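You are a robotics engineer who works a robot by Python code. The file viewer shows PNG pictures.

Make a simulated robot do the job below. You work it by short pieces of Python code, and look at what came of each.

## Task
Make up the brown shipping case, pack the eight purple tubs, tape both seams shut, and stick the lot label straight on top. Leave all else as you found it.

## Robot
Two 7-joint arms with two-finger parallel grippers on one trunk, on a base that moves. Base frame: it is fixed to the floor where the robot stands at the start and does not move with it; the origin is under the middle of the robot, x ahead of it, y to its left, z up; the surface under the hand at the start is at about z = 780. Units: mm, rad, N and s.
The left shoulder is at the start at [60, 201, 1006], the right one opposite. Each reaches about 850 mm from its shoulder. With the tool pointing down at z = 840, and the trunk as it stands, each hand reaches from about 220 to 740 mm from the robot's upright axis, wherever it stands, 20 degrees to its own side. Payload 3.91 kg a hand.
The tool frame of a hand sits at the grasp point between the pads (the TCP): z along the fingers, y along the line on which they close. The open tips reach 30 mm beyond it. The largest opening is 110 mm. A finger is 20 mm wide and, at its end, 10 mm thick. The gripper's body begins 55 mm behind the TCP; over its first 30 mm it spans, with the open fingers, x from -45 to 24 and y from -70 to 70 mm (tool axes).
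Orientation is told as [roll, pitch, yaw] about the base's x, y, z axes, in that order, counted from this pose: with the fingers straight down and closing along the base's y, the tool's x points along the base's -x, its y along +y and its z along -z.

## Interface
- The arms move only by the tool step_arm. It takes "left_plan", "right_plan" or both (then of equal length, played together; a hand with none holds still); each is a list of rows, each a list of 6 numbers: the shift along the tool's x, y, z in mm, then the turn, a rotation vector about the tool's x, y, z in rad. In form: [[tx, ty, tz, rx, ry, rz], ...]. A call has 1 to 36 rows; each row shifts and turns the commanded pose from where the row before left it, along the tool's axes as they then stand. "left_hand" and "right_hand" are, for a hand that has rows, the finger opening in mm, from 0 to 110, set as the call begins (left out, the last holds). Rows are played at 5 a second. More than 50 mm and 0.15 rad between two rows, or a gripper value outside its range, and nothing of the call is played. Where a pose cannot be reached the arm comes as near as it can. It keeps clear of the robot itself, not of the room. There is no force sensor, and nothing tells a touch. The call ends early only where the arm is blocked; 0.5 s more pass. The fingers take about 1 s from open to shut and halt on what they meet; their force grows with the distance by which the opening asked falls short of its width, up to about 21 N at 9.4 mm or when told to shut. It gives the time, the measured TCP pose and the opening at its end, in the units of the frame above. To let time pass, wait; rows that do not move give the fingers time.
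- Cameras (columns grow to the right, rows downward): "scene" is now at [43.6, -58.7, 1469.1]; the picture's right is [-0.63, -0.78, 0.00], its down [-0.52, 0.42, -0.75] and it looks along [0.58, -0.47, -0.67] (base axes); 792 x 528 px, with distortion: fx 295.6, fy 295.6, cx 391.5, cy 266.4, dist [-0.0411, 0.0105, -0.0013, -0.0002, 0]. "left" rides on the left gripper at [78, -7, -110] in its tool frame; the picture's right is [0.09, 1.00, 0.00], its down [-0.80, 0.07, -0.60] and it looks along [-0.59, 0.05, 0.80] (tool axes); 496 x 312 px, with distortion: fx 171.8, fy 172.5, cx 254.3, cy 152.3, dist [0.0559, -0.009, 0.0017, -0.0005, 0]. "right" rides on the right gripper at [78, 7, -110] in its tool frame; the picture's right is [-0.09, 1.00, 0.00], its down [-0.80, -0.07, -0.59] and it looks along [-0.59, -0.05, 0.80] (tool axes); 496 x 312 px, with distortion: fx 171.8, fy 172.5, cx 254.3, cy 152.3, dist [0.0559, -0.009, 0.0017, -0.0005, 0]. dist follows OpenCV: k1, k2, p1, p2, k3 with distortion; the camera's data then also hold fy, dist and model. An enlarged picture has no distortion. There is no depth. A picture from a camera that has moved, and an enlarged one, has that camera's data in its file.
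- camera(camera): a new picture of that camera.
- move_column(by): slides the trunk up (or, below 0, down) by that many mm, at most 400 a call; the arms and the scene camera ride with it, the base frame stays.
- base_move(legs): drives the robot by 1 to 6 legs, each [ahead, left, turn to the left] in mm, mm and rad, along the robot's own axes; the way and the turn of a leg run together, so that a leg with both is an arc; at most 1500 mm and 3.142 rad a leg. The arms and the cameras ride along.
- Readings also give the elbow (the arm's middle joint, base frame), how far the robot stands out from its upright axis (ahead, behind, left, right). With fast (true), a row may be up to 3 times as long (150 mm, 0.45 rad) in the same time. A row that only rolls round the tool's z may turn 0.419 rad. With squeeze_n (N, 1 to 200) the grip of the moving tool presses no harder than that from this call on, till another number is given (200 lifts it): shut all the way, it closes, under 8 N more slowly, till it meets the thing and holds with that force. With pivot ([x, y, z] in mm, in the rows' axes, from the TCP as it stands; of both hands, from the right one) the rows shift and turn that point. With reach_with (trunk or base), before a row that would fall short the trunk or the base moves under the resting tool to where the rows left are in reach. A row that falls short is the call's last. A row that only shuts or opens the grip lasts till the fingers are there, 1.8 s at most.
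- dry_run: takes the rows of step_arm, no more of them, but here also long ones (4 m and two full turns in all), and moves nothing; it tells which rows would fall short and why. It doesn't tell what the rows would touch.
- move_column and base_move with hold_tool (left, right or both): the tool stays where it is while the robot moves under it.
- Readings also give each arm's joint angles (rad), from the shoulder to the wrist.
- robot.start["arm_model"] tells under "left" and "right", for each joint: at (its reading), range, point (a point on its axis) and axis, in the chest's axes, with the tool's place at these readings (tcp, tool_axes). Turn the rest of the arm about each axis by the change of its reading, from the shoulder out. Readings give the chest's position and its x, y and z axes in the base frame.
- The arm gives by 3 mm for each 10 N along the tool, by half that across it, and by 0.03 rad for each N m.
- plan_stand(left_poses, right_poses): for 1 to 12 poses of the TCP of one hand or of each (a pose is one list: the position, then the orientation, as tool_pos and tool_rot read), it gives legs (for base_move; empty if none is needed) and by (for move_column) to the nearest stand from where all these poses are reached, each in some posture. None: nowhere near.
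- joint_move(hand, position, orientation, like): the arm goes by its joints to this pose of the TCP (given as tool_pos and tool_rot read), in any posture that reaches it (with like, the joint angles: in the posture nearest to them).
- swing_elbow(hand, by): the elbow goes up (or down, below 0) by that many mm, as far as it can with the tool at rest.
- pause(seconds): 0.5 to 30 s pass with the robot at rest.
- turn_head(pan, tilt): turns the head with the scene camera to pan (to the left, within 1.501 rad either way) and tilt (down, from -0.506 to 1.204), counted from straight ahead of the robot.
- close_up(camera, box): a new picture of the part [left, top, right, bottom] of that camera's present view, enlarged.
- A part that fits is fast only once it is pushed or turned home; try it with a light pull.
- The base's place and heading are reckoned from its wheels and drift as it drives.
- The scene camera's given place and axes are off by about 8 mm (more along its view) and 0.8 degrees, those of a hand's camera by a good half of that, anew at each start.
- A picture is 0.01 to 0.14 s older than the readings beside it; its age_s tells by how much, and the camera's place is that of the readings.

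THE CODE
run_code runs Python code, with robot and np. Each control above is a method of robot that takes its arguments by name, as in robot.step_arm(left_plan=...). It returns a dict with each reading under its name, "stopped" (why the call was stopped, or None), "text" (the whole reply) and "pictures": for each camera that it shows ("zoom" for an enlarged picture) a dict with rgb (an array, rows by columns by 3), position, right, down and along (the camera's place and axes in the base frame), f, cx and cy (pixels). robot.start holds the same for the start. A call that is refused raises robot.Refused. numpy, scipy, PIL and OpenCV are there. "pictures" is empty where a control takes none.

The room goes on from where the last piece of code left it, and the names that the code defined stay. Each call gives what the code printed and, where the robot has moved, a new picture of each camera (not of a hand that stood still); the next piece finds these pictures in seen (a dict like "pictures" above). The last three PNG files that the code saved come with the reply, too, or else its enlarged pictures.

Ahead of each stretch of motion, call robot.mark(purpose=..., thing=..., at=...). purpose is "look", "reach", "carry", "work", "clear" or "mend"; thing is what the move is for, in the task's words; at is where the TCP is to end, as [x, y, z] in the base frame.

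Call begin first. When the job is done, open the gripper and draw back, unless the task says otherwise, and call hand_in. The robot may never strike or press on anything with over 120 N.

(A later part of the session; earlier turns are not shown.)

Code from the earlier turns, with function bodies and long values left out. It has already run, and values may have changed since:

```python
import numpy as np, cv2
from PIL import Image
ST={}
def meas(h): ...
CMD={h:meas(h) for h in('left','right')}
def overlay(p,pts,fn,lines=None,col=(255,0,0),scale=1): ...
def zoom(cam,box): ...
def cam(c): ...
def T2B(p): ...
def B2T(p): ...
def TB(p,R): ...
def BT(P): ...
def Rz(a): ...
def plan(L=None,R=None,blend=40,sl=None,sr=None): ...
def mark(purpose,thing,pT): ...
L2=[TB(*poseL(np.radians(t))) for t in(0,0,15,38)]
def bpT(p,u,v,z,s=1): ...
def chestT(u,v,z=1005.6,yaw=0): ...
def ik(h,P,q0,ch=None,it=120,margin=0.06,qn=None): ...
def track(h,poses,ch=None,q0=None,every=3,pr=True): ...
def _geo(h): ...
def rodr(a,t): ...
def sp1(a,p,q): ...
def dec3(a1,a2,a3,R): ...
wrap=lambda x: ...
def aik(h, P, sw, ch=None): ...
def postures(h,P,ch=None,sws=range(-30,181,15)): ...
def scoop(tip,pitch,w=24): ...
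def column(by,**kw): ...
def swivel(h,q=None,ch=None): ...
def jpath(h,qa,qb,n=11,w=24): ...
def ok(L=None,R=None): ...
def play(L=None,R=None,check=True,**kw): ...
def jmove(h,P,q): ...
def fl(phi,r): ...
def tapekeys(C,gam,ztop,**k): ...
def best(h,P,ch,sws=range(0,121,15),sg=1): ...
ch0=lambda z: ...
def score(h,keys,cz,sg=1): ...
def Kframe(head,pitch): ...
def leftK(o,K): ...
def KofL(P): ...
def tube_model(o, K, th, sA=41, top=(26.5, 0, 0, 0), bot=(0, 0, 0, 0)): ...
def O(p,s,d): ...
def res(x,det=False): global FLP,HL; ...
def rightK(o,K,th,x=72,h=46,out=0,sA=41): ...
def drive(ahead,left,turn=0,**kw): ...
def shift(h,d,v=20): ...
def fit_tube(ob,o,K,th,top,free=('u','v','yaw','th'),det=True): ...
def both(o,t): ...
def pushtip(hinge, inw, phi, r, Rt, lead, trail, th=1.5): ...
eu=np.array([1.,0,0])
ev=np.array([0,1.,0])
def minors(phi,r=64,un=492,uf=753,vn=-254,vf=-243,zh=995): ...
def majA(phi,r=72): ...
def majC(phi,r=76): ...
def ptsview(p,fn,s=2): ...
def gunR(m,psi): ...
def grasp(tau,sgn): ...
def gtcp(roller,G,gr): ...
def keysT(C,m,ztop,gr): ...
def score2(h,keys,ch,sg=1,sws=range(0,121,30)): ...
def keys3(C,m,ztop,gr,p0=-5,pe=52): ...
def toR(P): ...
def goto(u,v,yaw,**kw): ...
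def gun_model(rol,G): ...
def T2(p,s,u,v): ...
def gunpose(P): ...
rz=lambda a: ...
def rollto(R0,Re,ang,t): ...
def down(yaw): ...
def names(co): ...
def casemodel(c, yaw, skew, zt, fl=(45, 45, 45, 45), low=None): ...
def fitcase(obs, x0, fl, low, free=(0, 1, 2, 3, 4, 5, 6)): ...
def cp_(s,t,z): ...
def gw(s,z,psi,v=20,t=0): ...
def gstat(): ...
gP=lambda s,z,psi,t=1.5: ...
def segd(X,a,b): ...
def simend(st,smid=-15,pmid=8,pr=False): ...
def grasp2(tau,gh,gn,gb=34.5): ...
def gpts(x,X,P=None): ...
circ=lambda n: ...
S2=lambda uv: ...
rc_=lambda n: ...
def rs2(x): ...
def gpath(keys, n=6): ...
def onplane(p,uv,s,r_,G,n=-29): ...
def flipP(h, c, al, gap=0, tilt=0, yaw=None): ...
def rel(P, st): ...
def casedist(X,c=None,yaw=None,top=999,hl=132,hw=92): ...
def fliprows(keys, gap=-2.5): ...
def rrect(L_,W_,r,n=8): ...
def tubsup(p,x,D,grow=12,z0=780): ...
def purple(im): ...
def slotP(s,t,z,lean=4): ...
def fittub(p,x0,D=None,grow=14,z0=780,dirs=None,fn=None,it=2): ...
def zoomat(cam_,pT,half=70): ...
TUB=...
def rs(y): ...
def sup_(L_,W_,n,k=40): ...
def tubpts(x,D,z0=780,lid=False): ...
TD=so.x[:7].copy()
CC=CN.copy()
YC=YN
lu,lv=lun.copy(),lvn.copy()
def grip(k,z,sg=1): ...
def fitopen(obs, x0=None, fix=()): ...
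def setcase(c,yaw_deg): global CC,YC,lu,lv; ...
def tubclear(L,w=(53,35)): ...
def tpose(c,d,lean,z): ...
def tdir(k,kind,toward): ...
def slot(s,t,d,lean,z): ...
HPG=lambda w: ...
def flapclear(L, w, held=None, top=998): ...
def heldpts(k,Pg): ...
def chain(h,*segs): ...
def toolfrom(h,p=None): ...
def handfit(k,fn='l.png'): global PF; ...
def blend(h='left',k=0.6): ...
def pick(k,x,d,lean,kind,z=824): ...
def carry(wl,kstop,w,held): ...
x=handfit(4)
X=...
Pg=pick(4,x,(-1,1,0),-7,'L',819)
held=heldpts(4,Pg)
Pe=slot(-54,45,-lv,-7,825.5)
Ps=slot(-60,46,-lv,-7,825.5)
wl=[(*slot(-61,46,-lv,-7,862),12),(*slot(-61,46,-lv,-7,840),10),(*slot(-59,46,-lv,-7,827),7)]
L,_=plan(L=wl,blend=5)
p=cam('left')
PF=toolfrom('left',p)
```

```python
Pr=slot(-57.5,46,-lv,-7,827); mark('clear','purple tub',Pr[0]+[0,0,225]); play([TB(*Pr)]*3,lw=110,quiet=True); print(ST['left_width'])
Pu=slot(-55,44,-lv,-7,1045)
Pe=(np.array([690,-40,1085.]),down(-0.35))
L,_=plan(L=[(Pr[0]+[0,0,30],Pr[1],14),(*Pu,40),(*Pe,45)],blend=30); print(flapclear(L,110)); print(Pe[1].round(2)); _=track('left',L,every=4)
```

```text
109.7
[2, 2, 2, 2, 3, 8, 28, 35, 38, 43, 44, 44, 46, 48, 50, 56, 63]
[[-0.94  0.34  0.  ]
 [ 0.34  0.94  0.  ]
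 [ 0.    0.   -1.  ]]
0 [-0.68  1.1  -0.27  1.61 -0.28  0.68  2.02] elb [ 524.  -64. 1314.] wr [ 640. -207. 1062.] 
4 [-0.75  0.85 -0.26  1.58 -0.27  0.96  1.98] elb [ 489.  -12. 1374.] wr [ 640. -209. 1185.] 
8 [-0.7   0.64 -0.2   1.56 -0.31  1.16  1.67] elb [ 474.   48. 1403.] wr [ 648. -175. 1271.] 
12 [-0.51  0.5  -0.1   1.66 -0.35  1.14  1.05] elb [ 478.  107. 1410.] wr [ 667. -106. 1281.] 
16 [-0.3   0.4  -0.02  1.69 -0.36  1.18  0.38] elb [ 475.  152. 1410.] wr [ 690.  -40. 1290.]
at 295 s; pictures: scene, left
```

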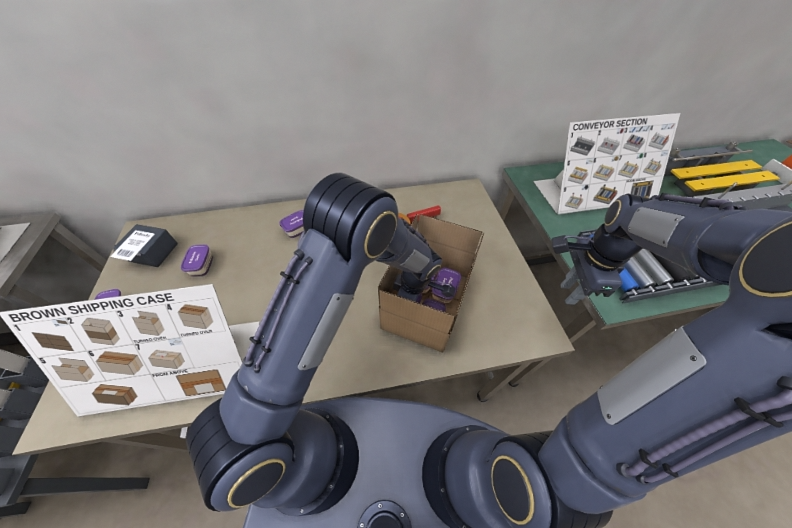

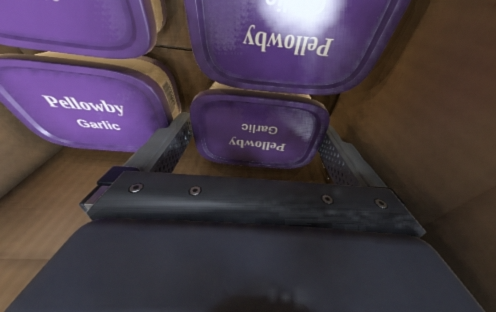

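```python
play(L); mark('reach','purple tub',(943,440,900)); r=goto(325,20,-0.45)
print(ST['stands out'])
p=cam('scene'); Image.fromarray(cv2.resize(p['rgb'],None,fx=2,fy=2,interpolation=cv2.INTER_CUBIC)).save('s.png')
```

```text
left T [ 689.3  -40.6 1084.1] z [ 0.    0.01 -1.  ] x [-0.94  0.34 -0.  ] w 109.8 | err [-0.7 -0.6 -0.9] [0.005, -0.003, 0.001] 
   q [-0.312, 0.401, -0.023, 1.691, -0.361, 1.175, 0.386] elb [ 474.  151. 1410.]
t 299.3 stopped None chest [ 221.5   -56.25 1104.5 ]
left T [ 789.6  -44.2 1084.1] z [ 0.  0. -1.] x [-0.87  0.5  -0.  ] w 109.8 | err [ 0.6 -0.7 -0.9] [0.003, -0.004, -0.001] 
   q [-0.312, 0.403, -0.021, 1.688, -0.361, 1.176, 0.384] elb [ 610.  181. 1408.]
right T [ 541.6 -486.1 1031.7] z [ 0. -0. -1.] x [ 0.42  0.91 -0.  ] w 29.6 | err [1.7 1.4 1.7] [-0.002, -0.002, 0.0] 
   q [-0.201, 0.326, -0.602, 1.775, -0.175, 0.969, 1.274] elb [ 346. -313. 1412.]
t 300.9 stopped None chest [ 324.55   20.16 1103.3 ]
heading -0.45173306981562333
[498.0, 287.0, 337.0, 407.0]
at 301 s; pictures: scene, right, left, s.png
```

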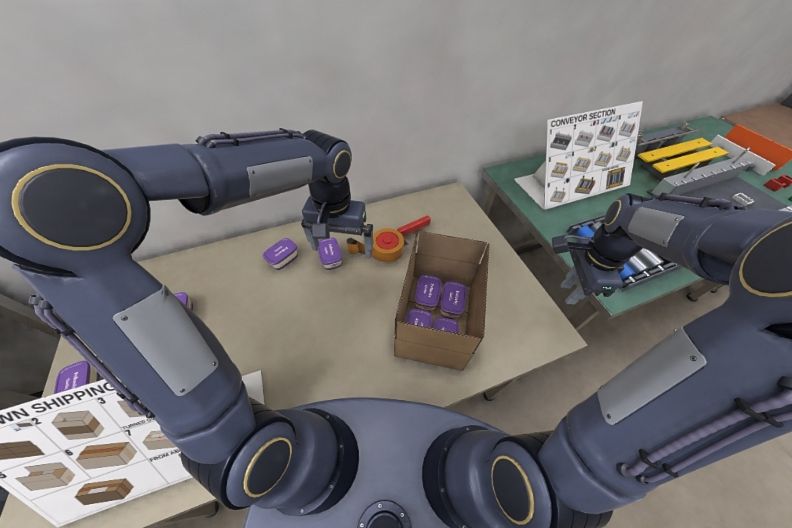

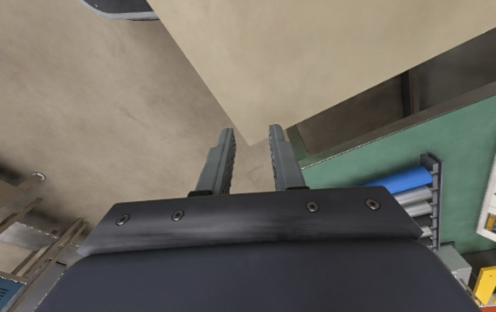

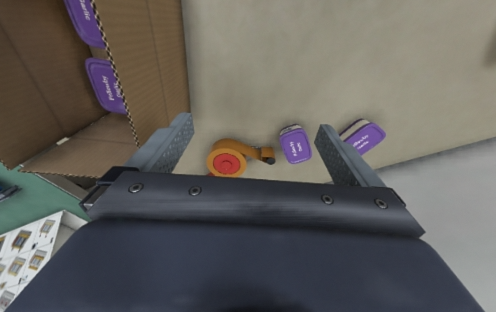

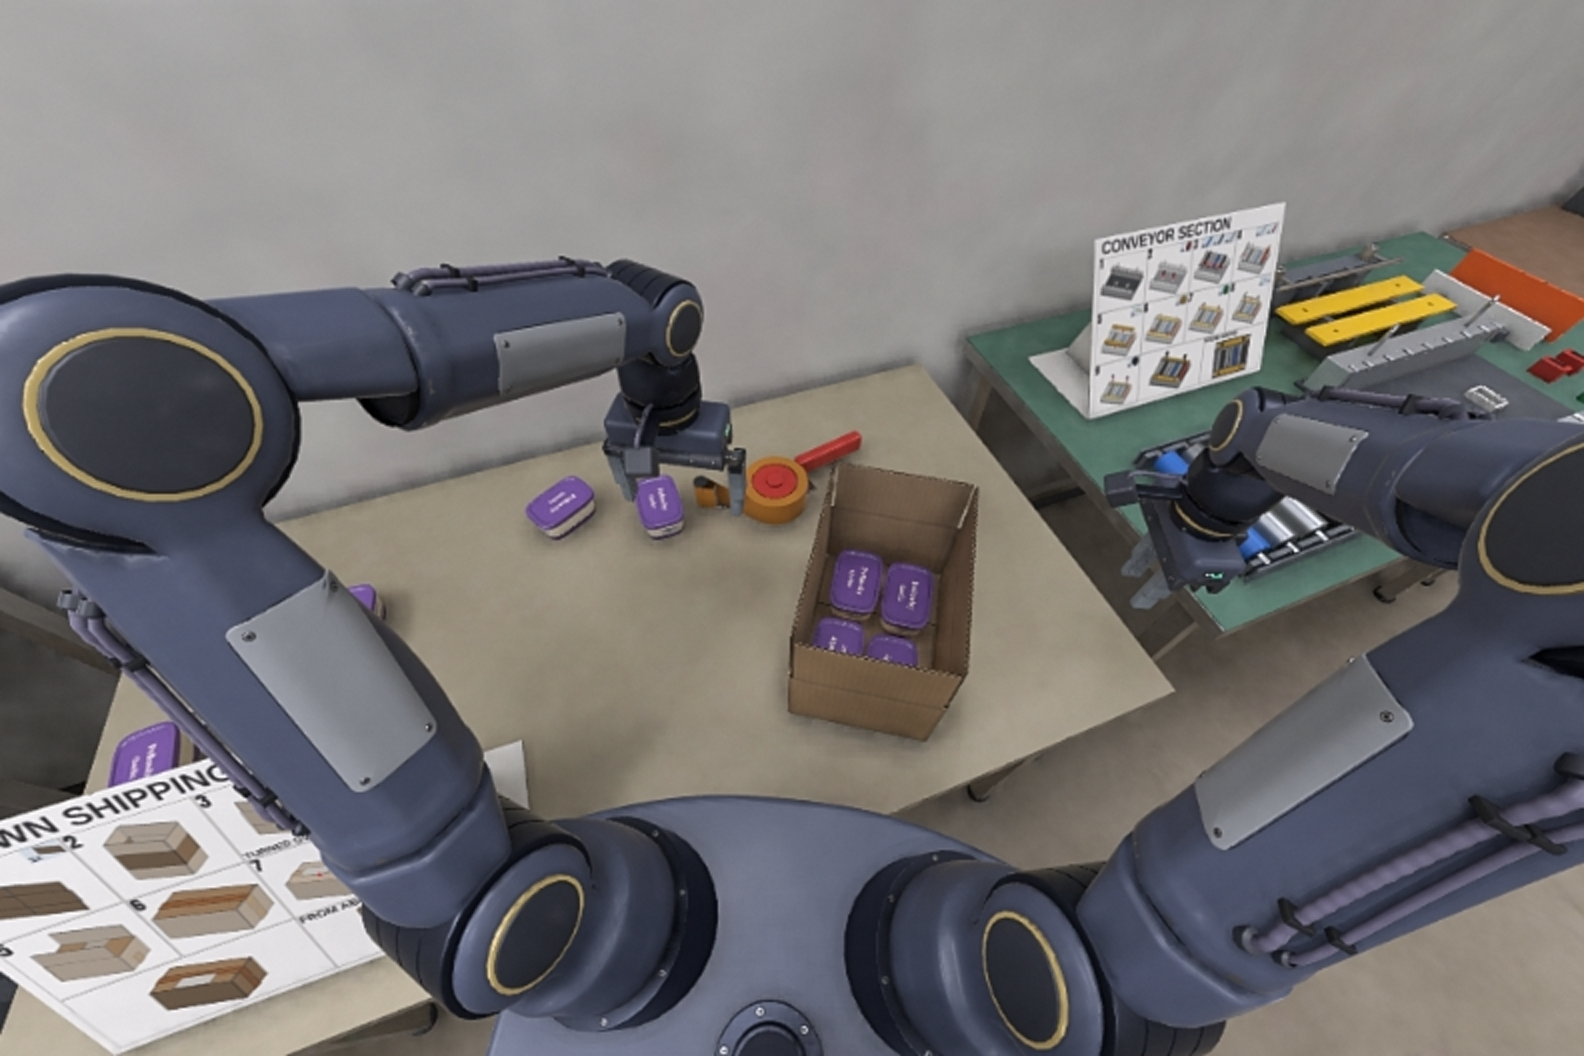

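```python
for k in(5,6):
    p=zoomat('scene',(*TUB[k][:2],810),75); x,e=fittub(p,TUB[k],grow=45); print(k,x,e); TUB[k]=x
p8=zoom('scene',[30,345,120,405]); Image.fromarray(p8['rgb']).save('t8.png')
pc=zoom('scene',[330,220,555,370])
def inner(): return np.array([T2B(cp_(s,t,z)) for s in(-129,129) for t in(-88.5,88.5) for z in(788,906,997)])
X=np.vstack([tubpts([*cp_(s,t,0)[:2],YC],TD,788,lid=True) for s,t in((62,35),(54,-42),(-71,-30),(-58,46))]+[inner()])
overlay(pc,X,'c.png',scale=2)
```

```text
5 [998.56 -24.2   -0.04] 1.4335875174404926
6 [1052.25  124.9     2.07] 0.472507767328113
at 301 s; pictures: t8.png, c.png
```

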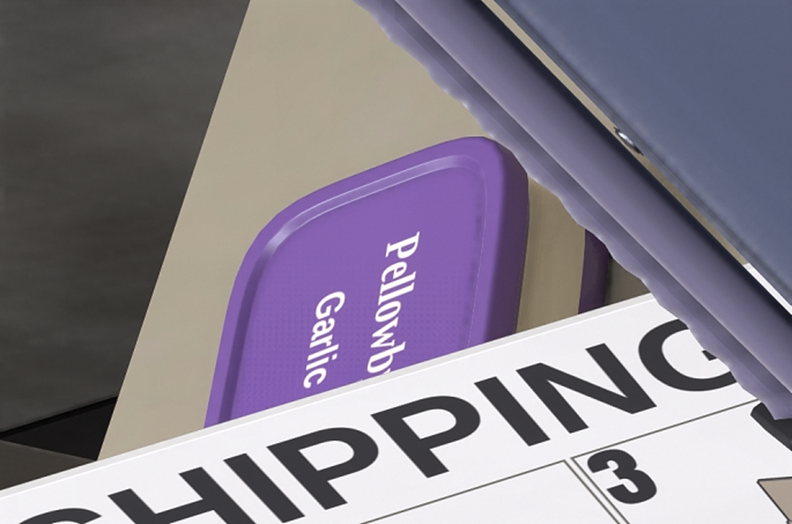

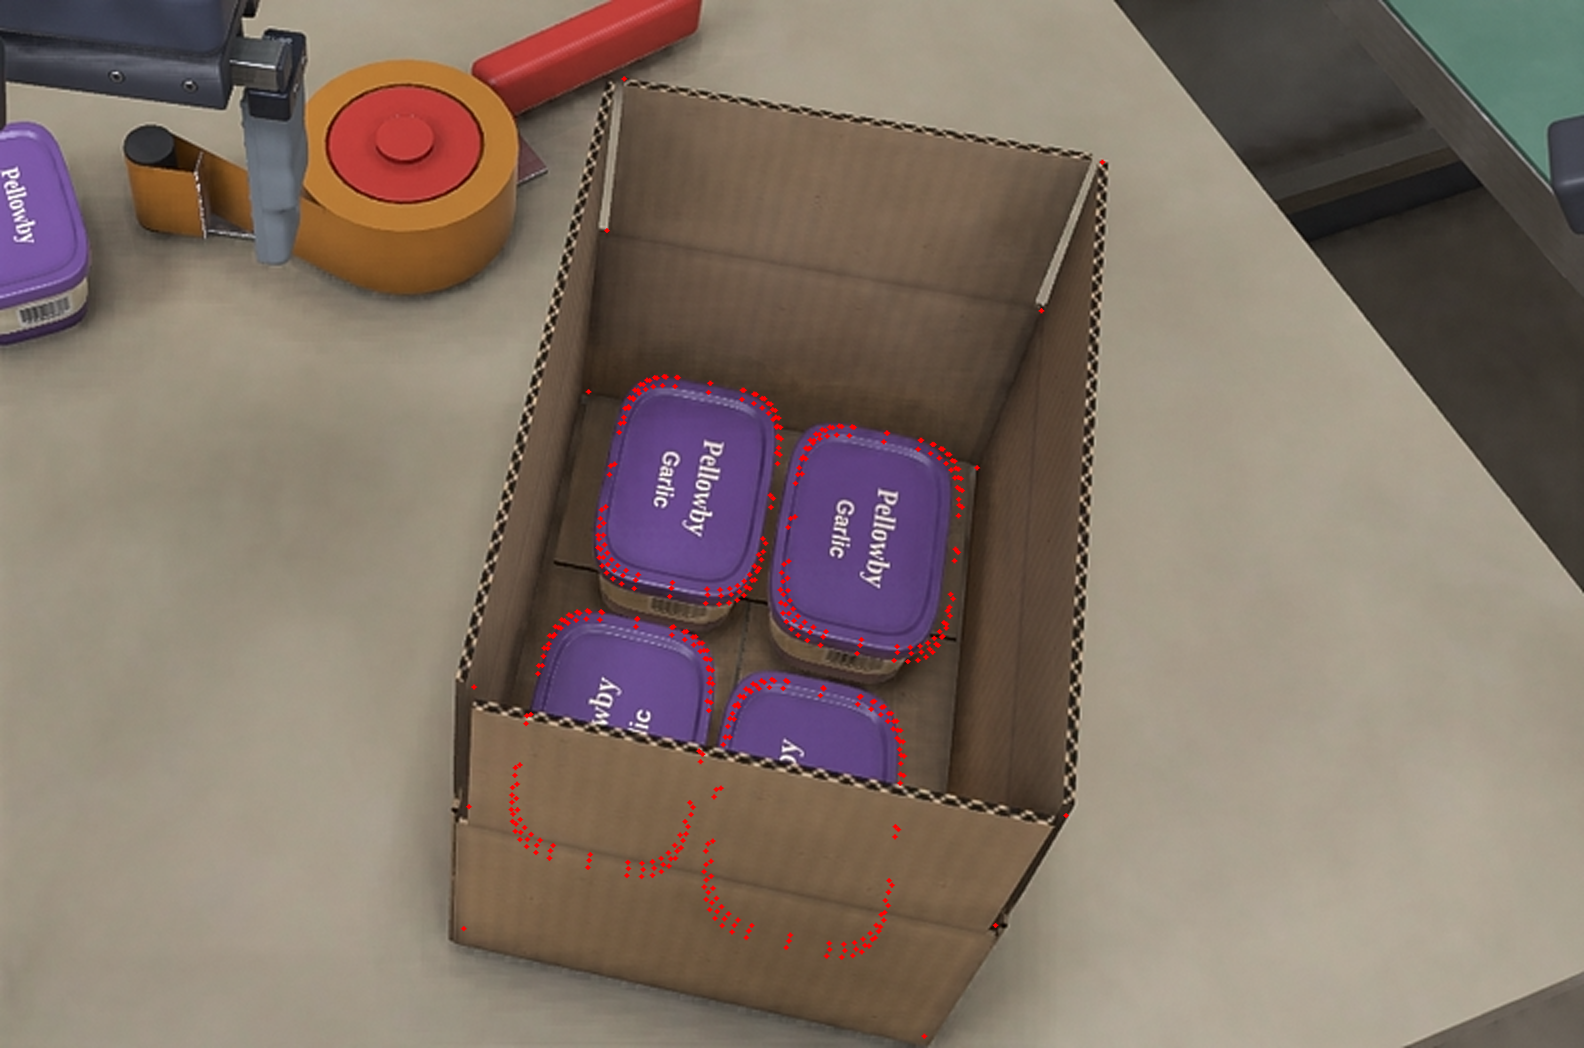

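```python
obs=[(pc,2,k,uv) for k,uv in dict(An=(461,678),Af=(610,85),Bl=(626,83),Br=(1092,157),Cf=(1103,167),Cn=(1069,802),Dl=(473,707),Dr=(1054,820),bnl=(451,940)).items()]
xo,_=fitopen(obs,fix=(4,))
for uv in[(243,258),(205,428),(290,203),(455,140),(503,190),(488,340)]: print(uv,bpT(p8,*uv,829).round(0))
```

```text
[[-0.4, 1.5], [0.4, -2.4], [-0.6, -0.3], [0.2, 0.1], [0.3, -4.0], [-0.1, -0.0], [-0.4, -1.0], [-0.1, 0.7], [1.6, 1.0]]
[ 677.2 -253.6  -33.7    1.1  908.5   -0.9    0.5    0.1   -1.3]
(243, 258) [840. 704. 829.]
(205, 428) [789. 700. 829.]
(290, 203) [854. 695. 829.]
(455, 140) [858. 654. 829.]
(503, 190) [836. 637. 829.]
(488, 340) [789. 631. 829.]
at 301 s; pictures: none, as the robot has not moved
```

```python
setcase(xo[:2],xo[2]); TUB[8]=np.array([808,667,0.1])
def hz(k,kind,d,ln,z=820):
    Pg=tpose(TUB[k],tdir(k,kind,d),ln,z); return Pg,heldpts(k,Pg)
for nm,k,kind,d0,s_,t_,d1,ln,w in(('a',6,'W',(-1,1,0),66,31,-lu,0,80),('b',7,'W',-eu,-68,-30,-lu,12,80),('b',7,'W',-eu,-68,-30,-lu,18,80),('c',5,'L',ev,54,-44,lv,-4,110),('d',8,'L',-ev,-56,46,-lv,-7,110)):
    Pg,held=hz(k,kind,d0,ln); Ps=slot(s_,t_,d1,ln,875); L=[TB(Ps[0]+[0,0,dz],Ps[1]) for dz in(0,20,50,80,110,140,170,200)]
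    print(nm,ln,flapclear(L,w,held))
Ph=tpose(TUB[6],tdir(6,'W',(-1,1,0)),0,865)
L,_=plan(L=[(Ph[0]+[-30,-20,70],Ph[1],45),(*Ph,30)],blend=40); _=track('left',L,every=4)
mark('reach','purple tub',Ph[0]); play(L,lw=92); x=handfit(6)
```

```text
a 0 [0, 0, 0, 2, 2, 9, 21, 42]
b 12 [1, 1, 2, 3, 3, 9, 19, 41]
b 18 [2, 2, 2, 4, 4, 9, 19, 41]
c -4 [5, 5, 5, 5, 5, 11, 18, 40]
d -7 [3, 3, 3, 3, 3, 9, 16, 40]
0 [-0.22  0.44 -0.03  1.65 -0.36  1.14  0.21] elb [ 625.  183. 1401.] wr [ 821.  -23. 1272.] 
4 [ 0.12  0.67 -0.02  1.35 -0.38  1.09 -0.41] elb [ 704.  188. 1342.] wr [ 950.   59. 1199.] 
8 [ 0.33  0.98  0.01  0.94 -0.38  1.13 -0.79] elb [ 771.  195. 1247.] wr [1042.  118. 1113.] 
9 [ 0.36  1.05  0.01  0.87 -0.38  1.12 -0.82] elb [ 781.  195. 1224.] wr [1052.  125. 1088.] 
left T [1052.6  123.8  882.4] z [ 0.    0.01 -1.  ] x [-0.48  0.88  0.  ] w 92.0 | err [ 0.3 -1.  -0.6] [0.005, -0.003, -0.001] 
   q [0.356, 1.049, 0.009, 0.887, -0.382, 1.105, -0.817] elb [ 778.  193. 1226.]
t 304.1 stopped None chest [ 324.93   20.27 1103.3 ]
hand cam [1052.26  125.15    2.08] 0.36 shift [0.02 0.25 0.01] tub in tool [ 0.3  0.2 58.6]
at 304 s; pictures: scene, left, l.png
```

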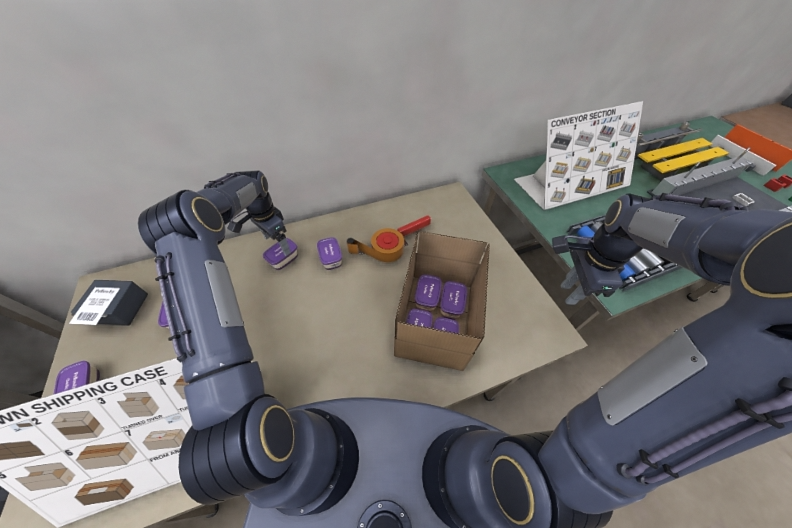

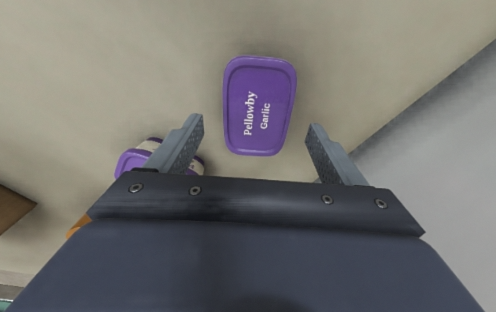

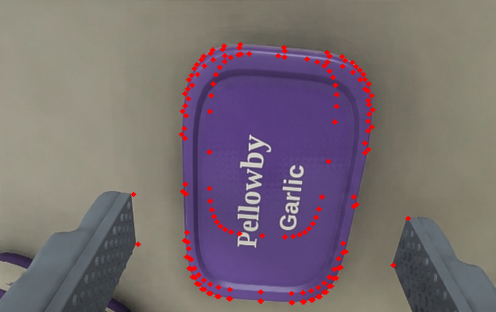

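```python
Pg=pick(6,x,(-1,1,0),0,'W',821); held=heldpts(6,Pg); zp=BT(meas('left'))[0][2]-18; print(zp)
Pe=slot(63,24,-lu,0,877); Ps=slot(63,32,-lu,0,zp+56)
wl=[(Pg[0]+[0,0,20],Pg[1],12),(Pg[0]+[-15,-15,130],Pg[1],32),(np.r_[900,-60,1082.],Rz(0.25)@Pg[1],42),(Pe[0]+[0,0,190],Pe[1],42),(Pe[0]+[0,0,35],Pe[1],30),(Ps[0]+[0,0,12],Ps[1],12),(*Ps,7)]
carry(wl,4,70,held)
```

```text
at tub, err [ 0.  -0.3  0.9]
width 70.5
821.8
[370, 368, 362, 356, 344, 317, 284, 253, 218, 186, 152, 117, 81, 45, 26, 27, 29, 23, 14, 14, 14, 7]
left T [ 744.  -267.2  927.2] z [-0.  0. -1.] x [-0.83  0.55  0.  ] w 70.5 | err [ 1.1  1.3 -2.8] [0.004, 0.0, 0.004] 
   q [-0.564, 1.093, -0.026, 1.271, -0.332, 0.991, 0.628] elb [ 650.  -20. 1305.]
t 311.9 stopped None chest [ 323.51   19.77 1103.4 ]
left T [ 746.9 -262.4  893.8] z [ 0.  0. -1.] x [-0.83  0.55  0.  ] w 70.5 | err [-0.4 -0.5 -2. ] [0.003, -0.001, 0.004] 
   q [-0.541, 1.14, -0.04, 1.292, -0.342, 0.918, 0.625] elb [ 656.  -31. 1292.]
t 313.1 stopped None chest [ 323.49   19.87 1103.4 ]
at 313 s; pictures: scene, left
```

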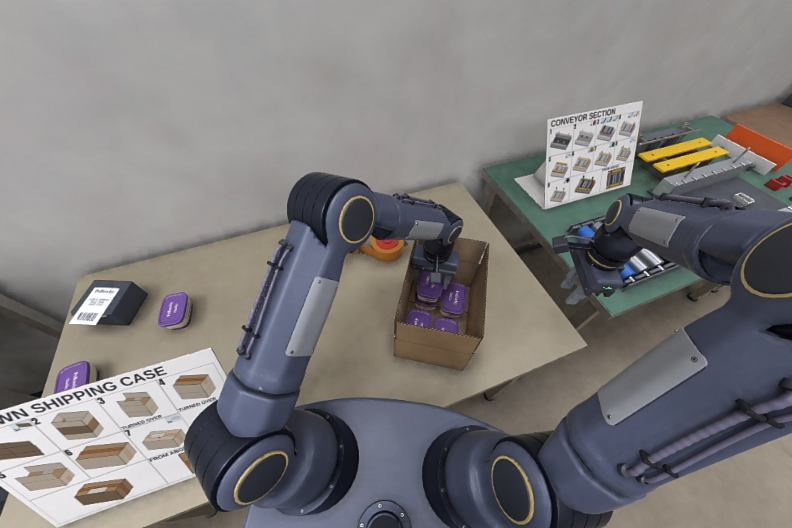

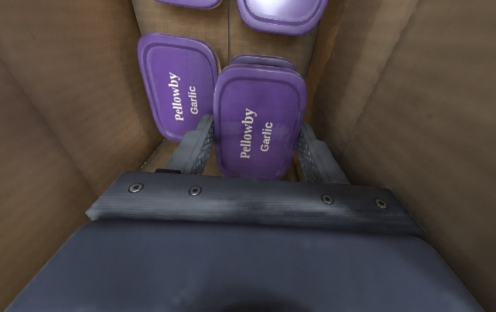

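```python
p=zoomat('scene',(*TUB[7][:2],810),80); x,e=fittub(p,TUB[7],grow=45); print(x,e); TUB[7]=x
Image.fromarray(zoom('left',[180,30,340,130])['rgb']).resize((992,624),Image.BICUBIC).save('l.png')
Image.fromarray(zoom('scene',[390,260,480,320])['rgb']).save('s.png')
```

```text
[943.32 442.16  -0.11] 0.44077887029183044
at 313 s; pictures: l.png, s.png
```

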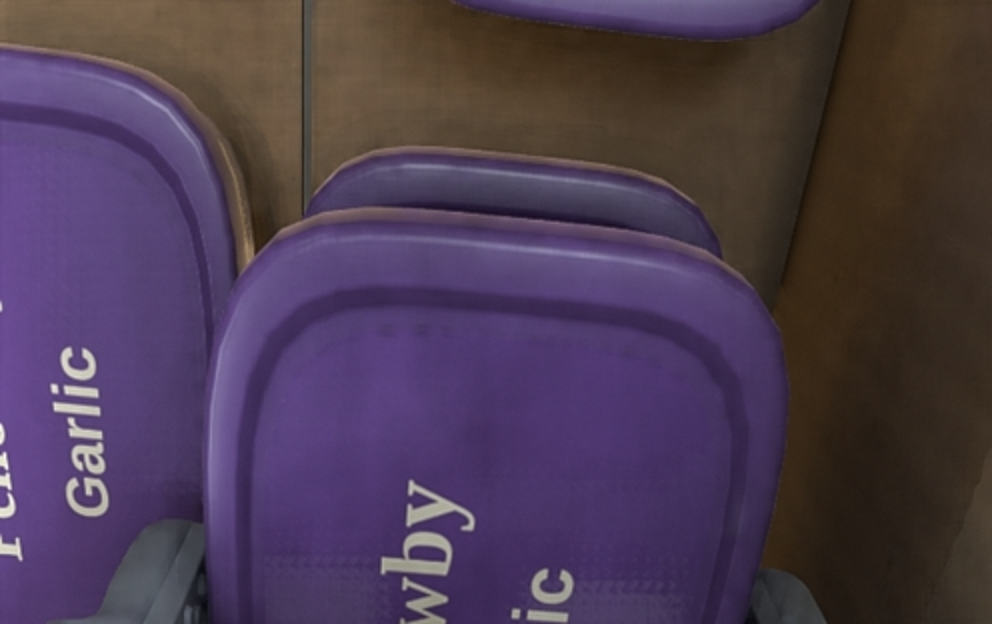

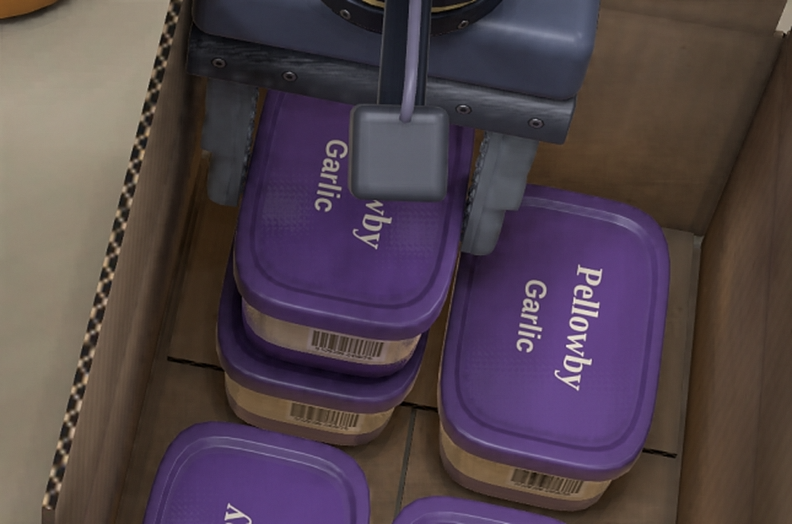

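```python
P=BT(CMD['left']); mark('clear','purple tub',P[0]+[0,0,170]); play([CMD['left']],lw=82,quiet=True)
Ph=tpose(TUB[7],tdir(7,'W',-eu),12,865)
wl=[(P[0]+[0,0,25]-lv*1,P[1],16),(P[0]+[0,0,165]-lv*4,P[1],40),(np.r_[Ph[0][:2]+[-40,-150],1030],Ph[1],46),(Ph[0]+[0,0,40],Ph[1],40),(*Ph,25)]
L,_=plan(L=wl,blend=50); print(flapclear(L,82)); _=track('left',L,every=5)
mark('reach','purple tub',Ph[0]); play(L); x=handfit(7)
Image.fromarray(zoom('scene',[380,250,500,330])['rgb']).save('s.png')
```

```text
[0, 1, 3, 8, 21, 52, 29, 36, 72, 113, 154, 196, 238, 280, 322, 365, 407, 446, 477, 508, 537, 567, 581, 581]
0 [-0.55  1.12 -0.03  1.28 -0.34  0.96  0.62] elb [ 656.  -25. 1296.] wr [ 747. -262. 1116.] 
5 [-0.54  0.8  -0.02  1.31 -0.29  1.24  0.57] elb [ 636.   54. 1368.] wr [ 766. -210. 1263.] 
10 [-0.2   0.47 -0.13  1.64 -0.28  1.17  0.32] elb [ 633.  178. 1396.] wr [ 844.    1. 1250.] 
15 [ 0.22  0.43 -0.28  1.49 -0.23  1.27 -0.09] elb [ 648.  236. 1381.] wr [ 923.  216. 1235.] 
20 [ 0.63  0.73 -0.32  1.07 -0.13  1.29 -0.46] elb [ 719.  287. 1296.] wr [ 977.  392. 1155.] 
23 [ 0.76  0.92 -0.3   0.89 -0.09  1.25 -0.54] elb [ 746.  312. 1233.] wr [ 989.  437. 1083.] 
left T [947.4 439.8 883.5] z [-0.2   0.03 -0.98] x [-0.97  0.11  0.21] w 82.2 | err [ 0.3 -2.   0.9] [0.005, -0.003, -0.001] 
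   q [0.754, 0.909, -0.312, 0.909, -0.084, 1.237, -0.539] elb [ 745.  309. 1235.]
t 319.2 stopped None chest [ 325.58   21.69 1103.7 ]
hand cam [943.98 444.95  -0.11] 0.39 shift [0.66 2.79 0.  ] tub in tool [-7.9  2.6 59.4]
at 319 s; pictures: scene, left, l.png, s.png
```

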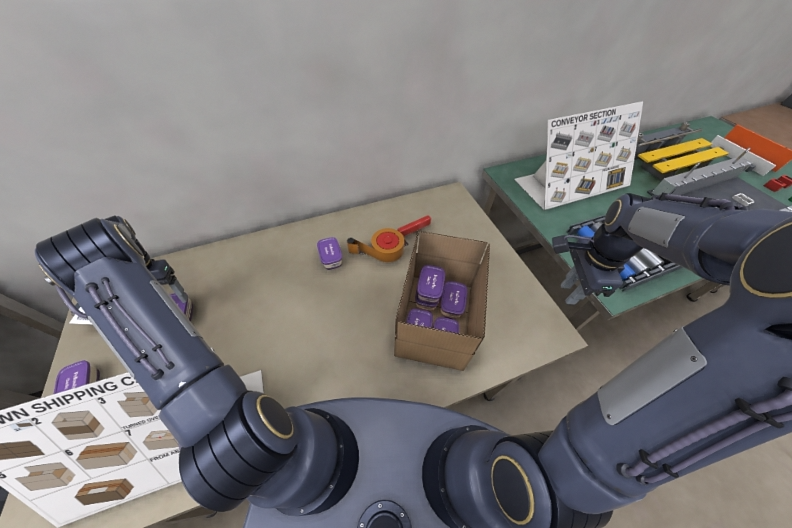

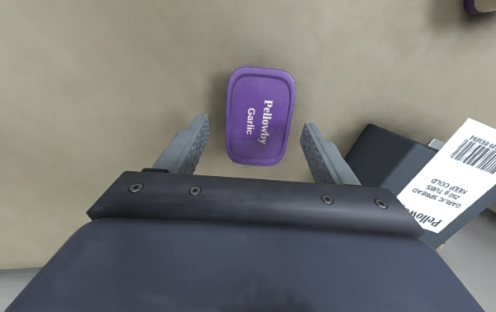

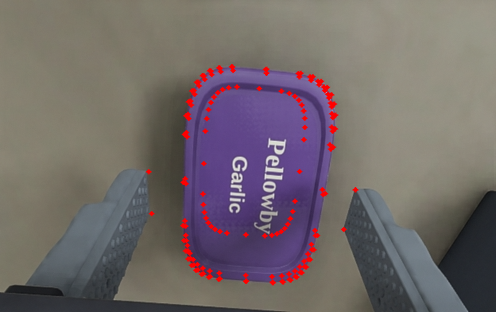

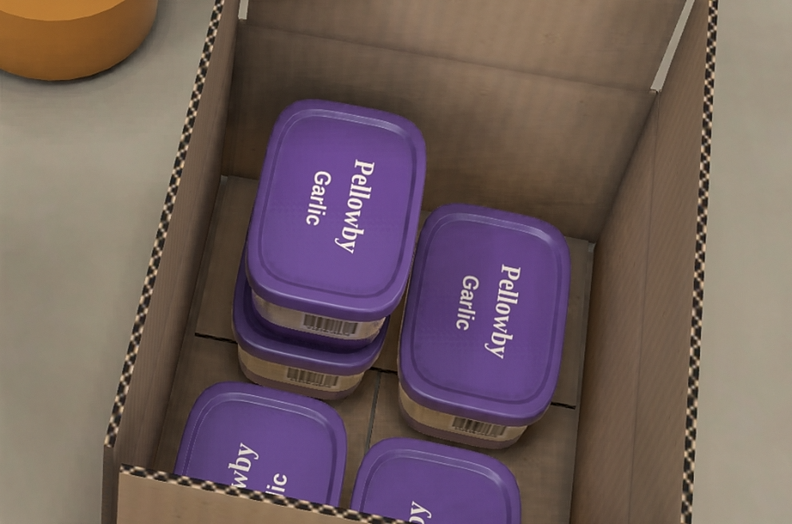

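```python
PL1=zoom('left',[330,90,496,270]); Image.fromarray(PL1['rgb']).save('lab1.png')
Pg=pick(7,x,-eu,12,'W',821); held=heldpts(7,Pg); zp=821+(BT(meas('left'))[0]-Pg[0])[2]; print(zp)
Pe=slot(-65,-21,-lu,12,877); Ps=slot(-70,-30,-lu,12,zp+55.5)
wl=[(Pg[0]+[0,0,20],Pg[1],12),(Pg[0]+[-15,-20,130],Pg[1],32),(np.r_[790,100,1082.],Rz(-0.25)@Pg[1],44),(Pe[0]+[0,0,190],Pe[1],42),(Pe[0]+[0,0,35],Pe[1],30),(Ps[0]+[0,0,12],Ps[1],12),(*Ps,7)]
carry(wl,4,70,held)
```

```text
at tub, err [ 0.1  0.  -0.3]
width 70.3
820.7933431867915
[584, 582, 575, 568, 555, 524, 485, 447, 408, 369, 330, 293, 255, 217, 180, 142, 107, 71, 37, 27, 27, 32, 26, 21, 12, 12, 12, 10]
left T [ 613.1 -238.5  925.9] z [-0.17  0.12 -0.98] x [-0.82  0.54  0.2 ] w 70.3 | err [-1.4 -1.3 -3.7] [0.003, -0.006, 0.0] 
   q [-0.639, 1.033, 0.098, 1.511, -0.272, 1.025, 0.801] elb [ 627.  -18. 1325.]
t 329.0 stopped None chest [ 324.24   18.63 1102.7 ]
left T [ 604.8 -241.1  893.6] z [-0.17  0.12 -0.98] x [-0.82  0.54  0.21] w 70.3 | err [-0.5  0.7 -0.3] [0.002, -0.003, 0.001] 
   q [-0.646, 1.107, 0.087, 1.51, -0.279, 0.955, 0.813] elb [ 629.  -35. 1308.]
t 330.1 stopped None chest [ 324.04   18.98 1102.9 ]
at 330 s; pictures: scene, left, lab1.png
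```

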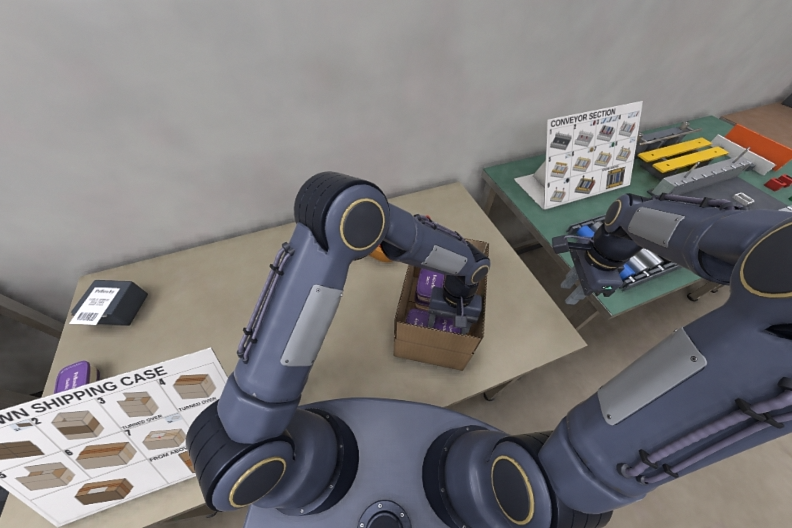

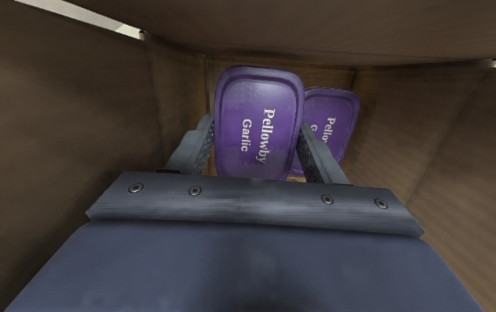

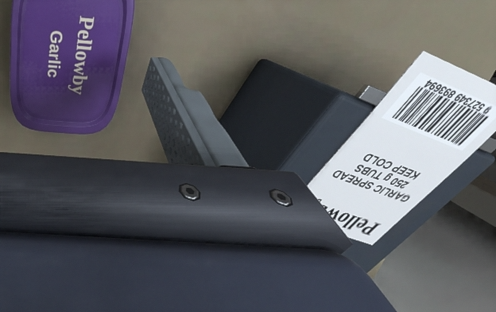

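```python
PL2=zoom('scene',[55,268,160,338]); Image.fromarray(PL2['rgb']).resize((1584,1048),Image.BICUBIC).save('lab2.png')
p=zoomat('scene',(*TUB[5][:2],810),75); x,e=fittub(p,TUB[5],grow=45); print(x,e); TUB[5]=x
P=BT(CMD['left']); mark('clear','purple tub',P[0]+[0,0,170]); play([CMD['left']],lw=80,quiet=True)
Ph=tpose(TUB[5],tdir(5,'L',ev),-4,860)
L1,L2=chain('left',[(P[0]+[0,0,25]+lv*1,P[1],16),(P[0]+[0,0,160]+lv*5+lu*4,P[1],40)],[(np.r_[770,-135,1085],Rz(-0.4)@P[1],46),(np.r_[Ph[0][:2]+[-35,-20],1020],Ph[1],46),(Ph[0]+[0,0,40],Ph[1],40),(*Ph,25)])
print(flapclear(L1,80),flapclear(L2,110)); _=track('left',L1+L2,every=5)
play(L1,quiet=True); mark('reach','purple tub',Ph[0]); play(L2,lw=110); x=handfit(5)
Image.fromarray(zoom('scene',[380,250,500,330])['rgb']).save('s.png')
```

```text
Traceback (most recent call last):
  File "code189", line 3, in <module>
    p=zoomat('scene',(*TUB[5][:2],810),75); x,e=fittub(p,TUB[5],grow=45); print(x,e); TUB[5]=x
                                                ~~~~~~^^^^^^^^^^^^^^^^^^
  File "code146", line 4, in fittub
    s_=tubsup(p,x,D,grow,z0); so=least_squares(lambda y:((proj(p,tubpts(y,D,z0))@DIRS.T).max(0)-s_)[k],x,loss='soft_l1',x_scale=[1,1,.02]); x=so.x; grow=max(6,grow//2)
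  File "code142", line 17, in tubsup
    return (np.c_[u_,v_]@DIRS.T).max(0)+0.3
           ~~~~~~~~~~~~~~~~~~~~~~~~~^^^
ValueError: zero-size array to reduction operation maximum which has no identity
at 330 s; pictures: lab2.png
```

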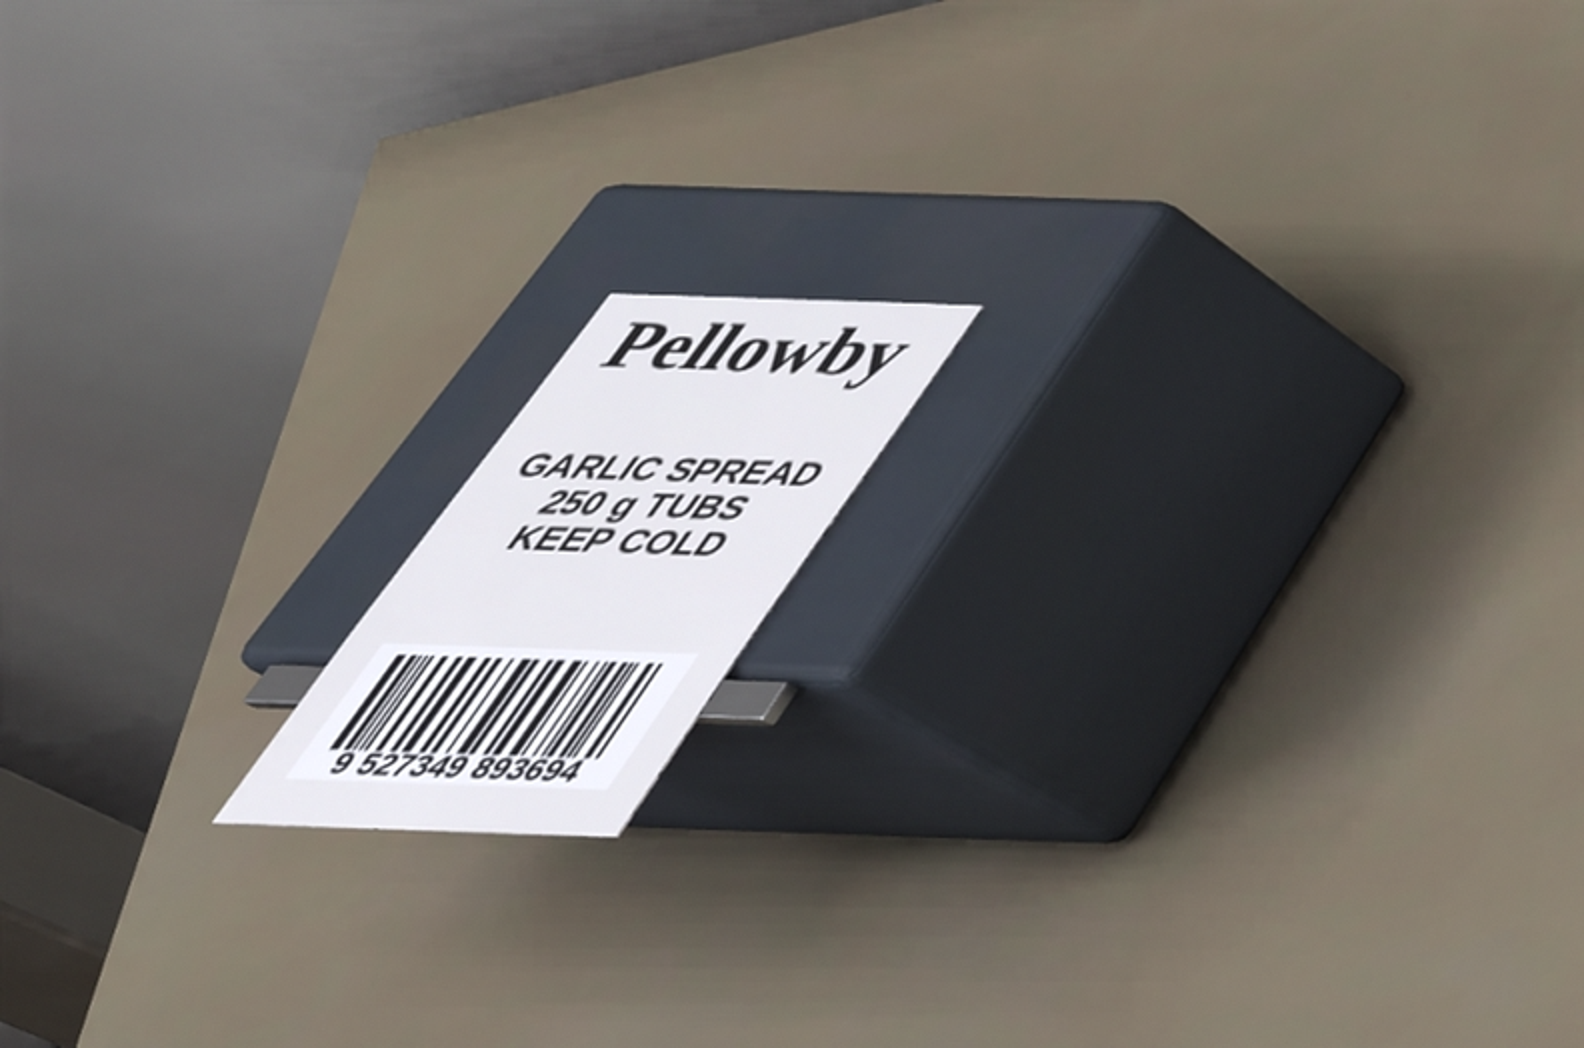

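```python
P=BT(CMD['left']); mark('clear','purple tub',P[0]+[0,0,170]); play([CMD['left']],lw=80,quiet=True)
Ph=tpose(TUB[5],tdir(5,'L',ev),-4,860)
L1,L2=chain('left',[(P[0]+[0,0,25]+lv*1,P[1],16),(P[0]+[0,0,160]+lv*5+lu*4,P[1],40)],[(np.r_[770,-135,1085],Rz(-0.4)@P[1],46),(np.r_[Ph[0][:2]+[-35,-20],1020],Ph[1],46),(Ph[0]+[0,0,40],Ph[1],40),(*Ph,25)])
print(flapclear(L1,80),flapclear(L2,110)); _=track('left',L1+L2,every=5)
play(L1,quiet=True); mark('reach','purple tub',Ph[0]); play(L2,lw=110); x=handfit(5)
Image.fromarray(zoom('scene',[380,250,500,330])['rgb']).save('s.png')
```

```text
[2, 3, 6, 10, 27] [32, 46, 72, 52, 51, 69, 100, 137, 175, 202, 217, 228, 232, 232]
0 [-0.65  1.07  0.1   1.51 -0.27  0.99  0.81] elb [ 629.  -30. 1315.] wr [ 641. -265. 1110.] 
5 [-0.61  0.8   0.15  1.41 -0.25  1.37  0.65] elb [ 622.   43. 1372.] wr [ 681. -243. 1261.] 
10 [-0.22  0.71  0.16  1.33 -0.46  1.39 -0.21] elb [ 677.  119. 1360.] wr [ 844. -128. 1268.] 
15 [ 0.17  0.92  0.24  1.09 -0.52  1.17 -0.98] elb [ 752.  160. 1280.] wr [ 983.  -18. 1169.] 
18 [ 0.22  1.08  0.21  1.03 -0.55  1.04 -1.01] elb [ 777.  154. 1230.] wr [ 999.   -9. 1082.] 
left T [998.5 -22.4 878.1] z [-0.   -0.07 -1.  ] x [ 0.04  1.   -0.07] w 110.1 | err [-0.1  0.5  0.1] [0.004, -0.002, 0.003] 
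   q [0.225, 1.073, 0.211, 1.047, -0.553, 1.031, -1.0] elb [ 775.  155. 1236.]
t 337.0 stopped None chest [ 323.86   19.25 1104.8 ]
hand cam [1000.21  -23.68   -0.02] 1.11 shift [1.65 0.53 0.02] tub in tool [ 1.7  0.7 53.8]
at 337 s; pictures: scene, left, l.png, s.png
```

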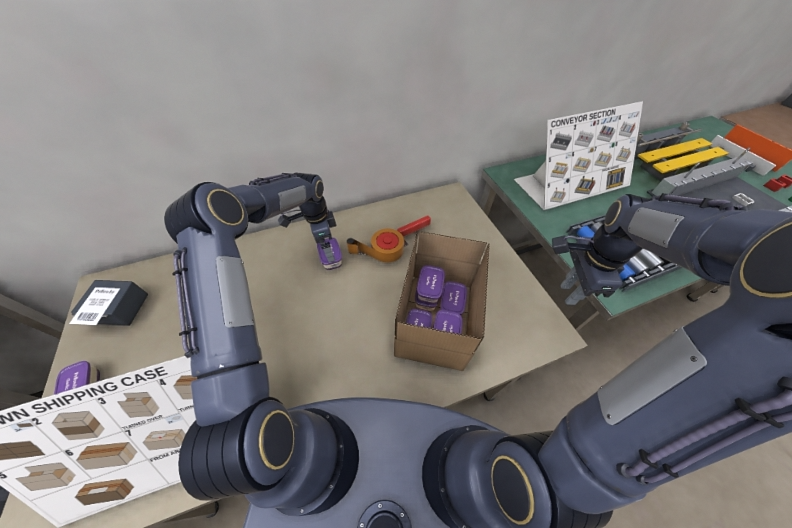

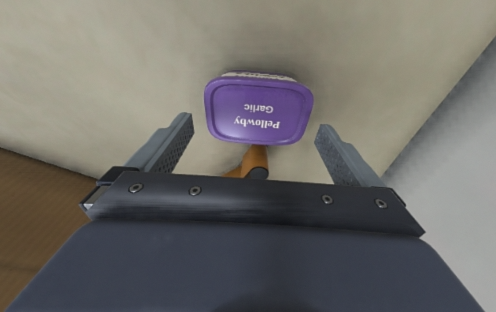

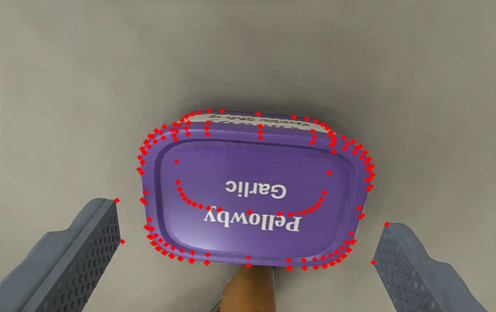

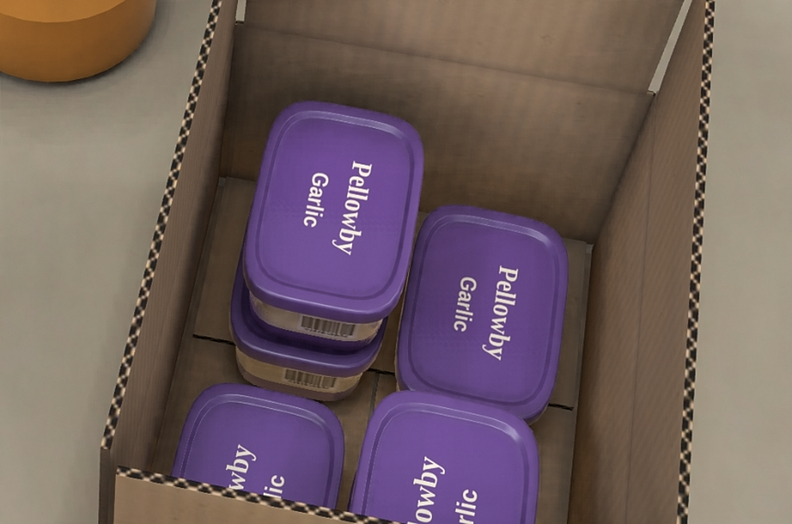

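```python
Pg=pick(5,x,ev,-4,'L',819); held=heldpts(5,Pg); zp=819+(BT(meas('left'))[0]-Pg[0])[2]; print(zp)
Pe=slot(54,-42,lv,-4,877); Ps=slot(55,-43,lv,-4,zp+55.5)
wl=[(Pg[0]+[0,0,20],Pg[1],12),(Pg[0]+[-10,-5,140],Pg[1],32),(np.r_[880,-145,1082.],Rz(-0.25)@Pg[1],42),(Pe[0]+[0,0,190],Pe[1],42),(Pe[0]+[0,0,50],Pe[1],30),(Ps[0]+[0,0,12],Ps[1],14),(*Ps,7)]
carry(wl,4,106,held)
Image.fromarray(zoom('scene',[380,250,500,330])['rgb']).save('s.png')
```

```text
at tub, err [-0.2 -1.  -0.2]
width 105.7
819.0438470953231
[230, 230, 227, 224, 217, 196, 163, 132, 104, 71, 40, 28, 28, 33, 38, 24, 13, 7, 7, 7]
left T [ 697.9 -318.5  941.9] z [-0.04 -0.05 -1.  ] x [ 0.55  0.83 -0.06] w 105.7 | err [-1.6 -1.  -3.1] [0.005, -0.003, 0.002] 
   q [-0.473, 1.166, 0.333, 1.183, -0.606, 1.093, -0.707] elb [ 678.  -23. 1281.]
t 344.6 stopped None chest [ 322.75   19.15 1103.9 ]
left T [ 700.7 -318.1  890.7] z [-0.03 -0.06 -1.  ] x [ 0.55  0.83 -0.07] w 105.7 | err [ 0.9  0.7 -1.8] [0.0, -0.005, 0.001] 
   q [-0.456, 1.248, 0.3, 1.19, -0.634, 0.993, -0.7] elb [ 680.  -37. 1252.]
t 345.8 stopped None chest [ 322.6    19.32 1104.  ]
at 346 s; pictures: scene, left, s.png
```

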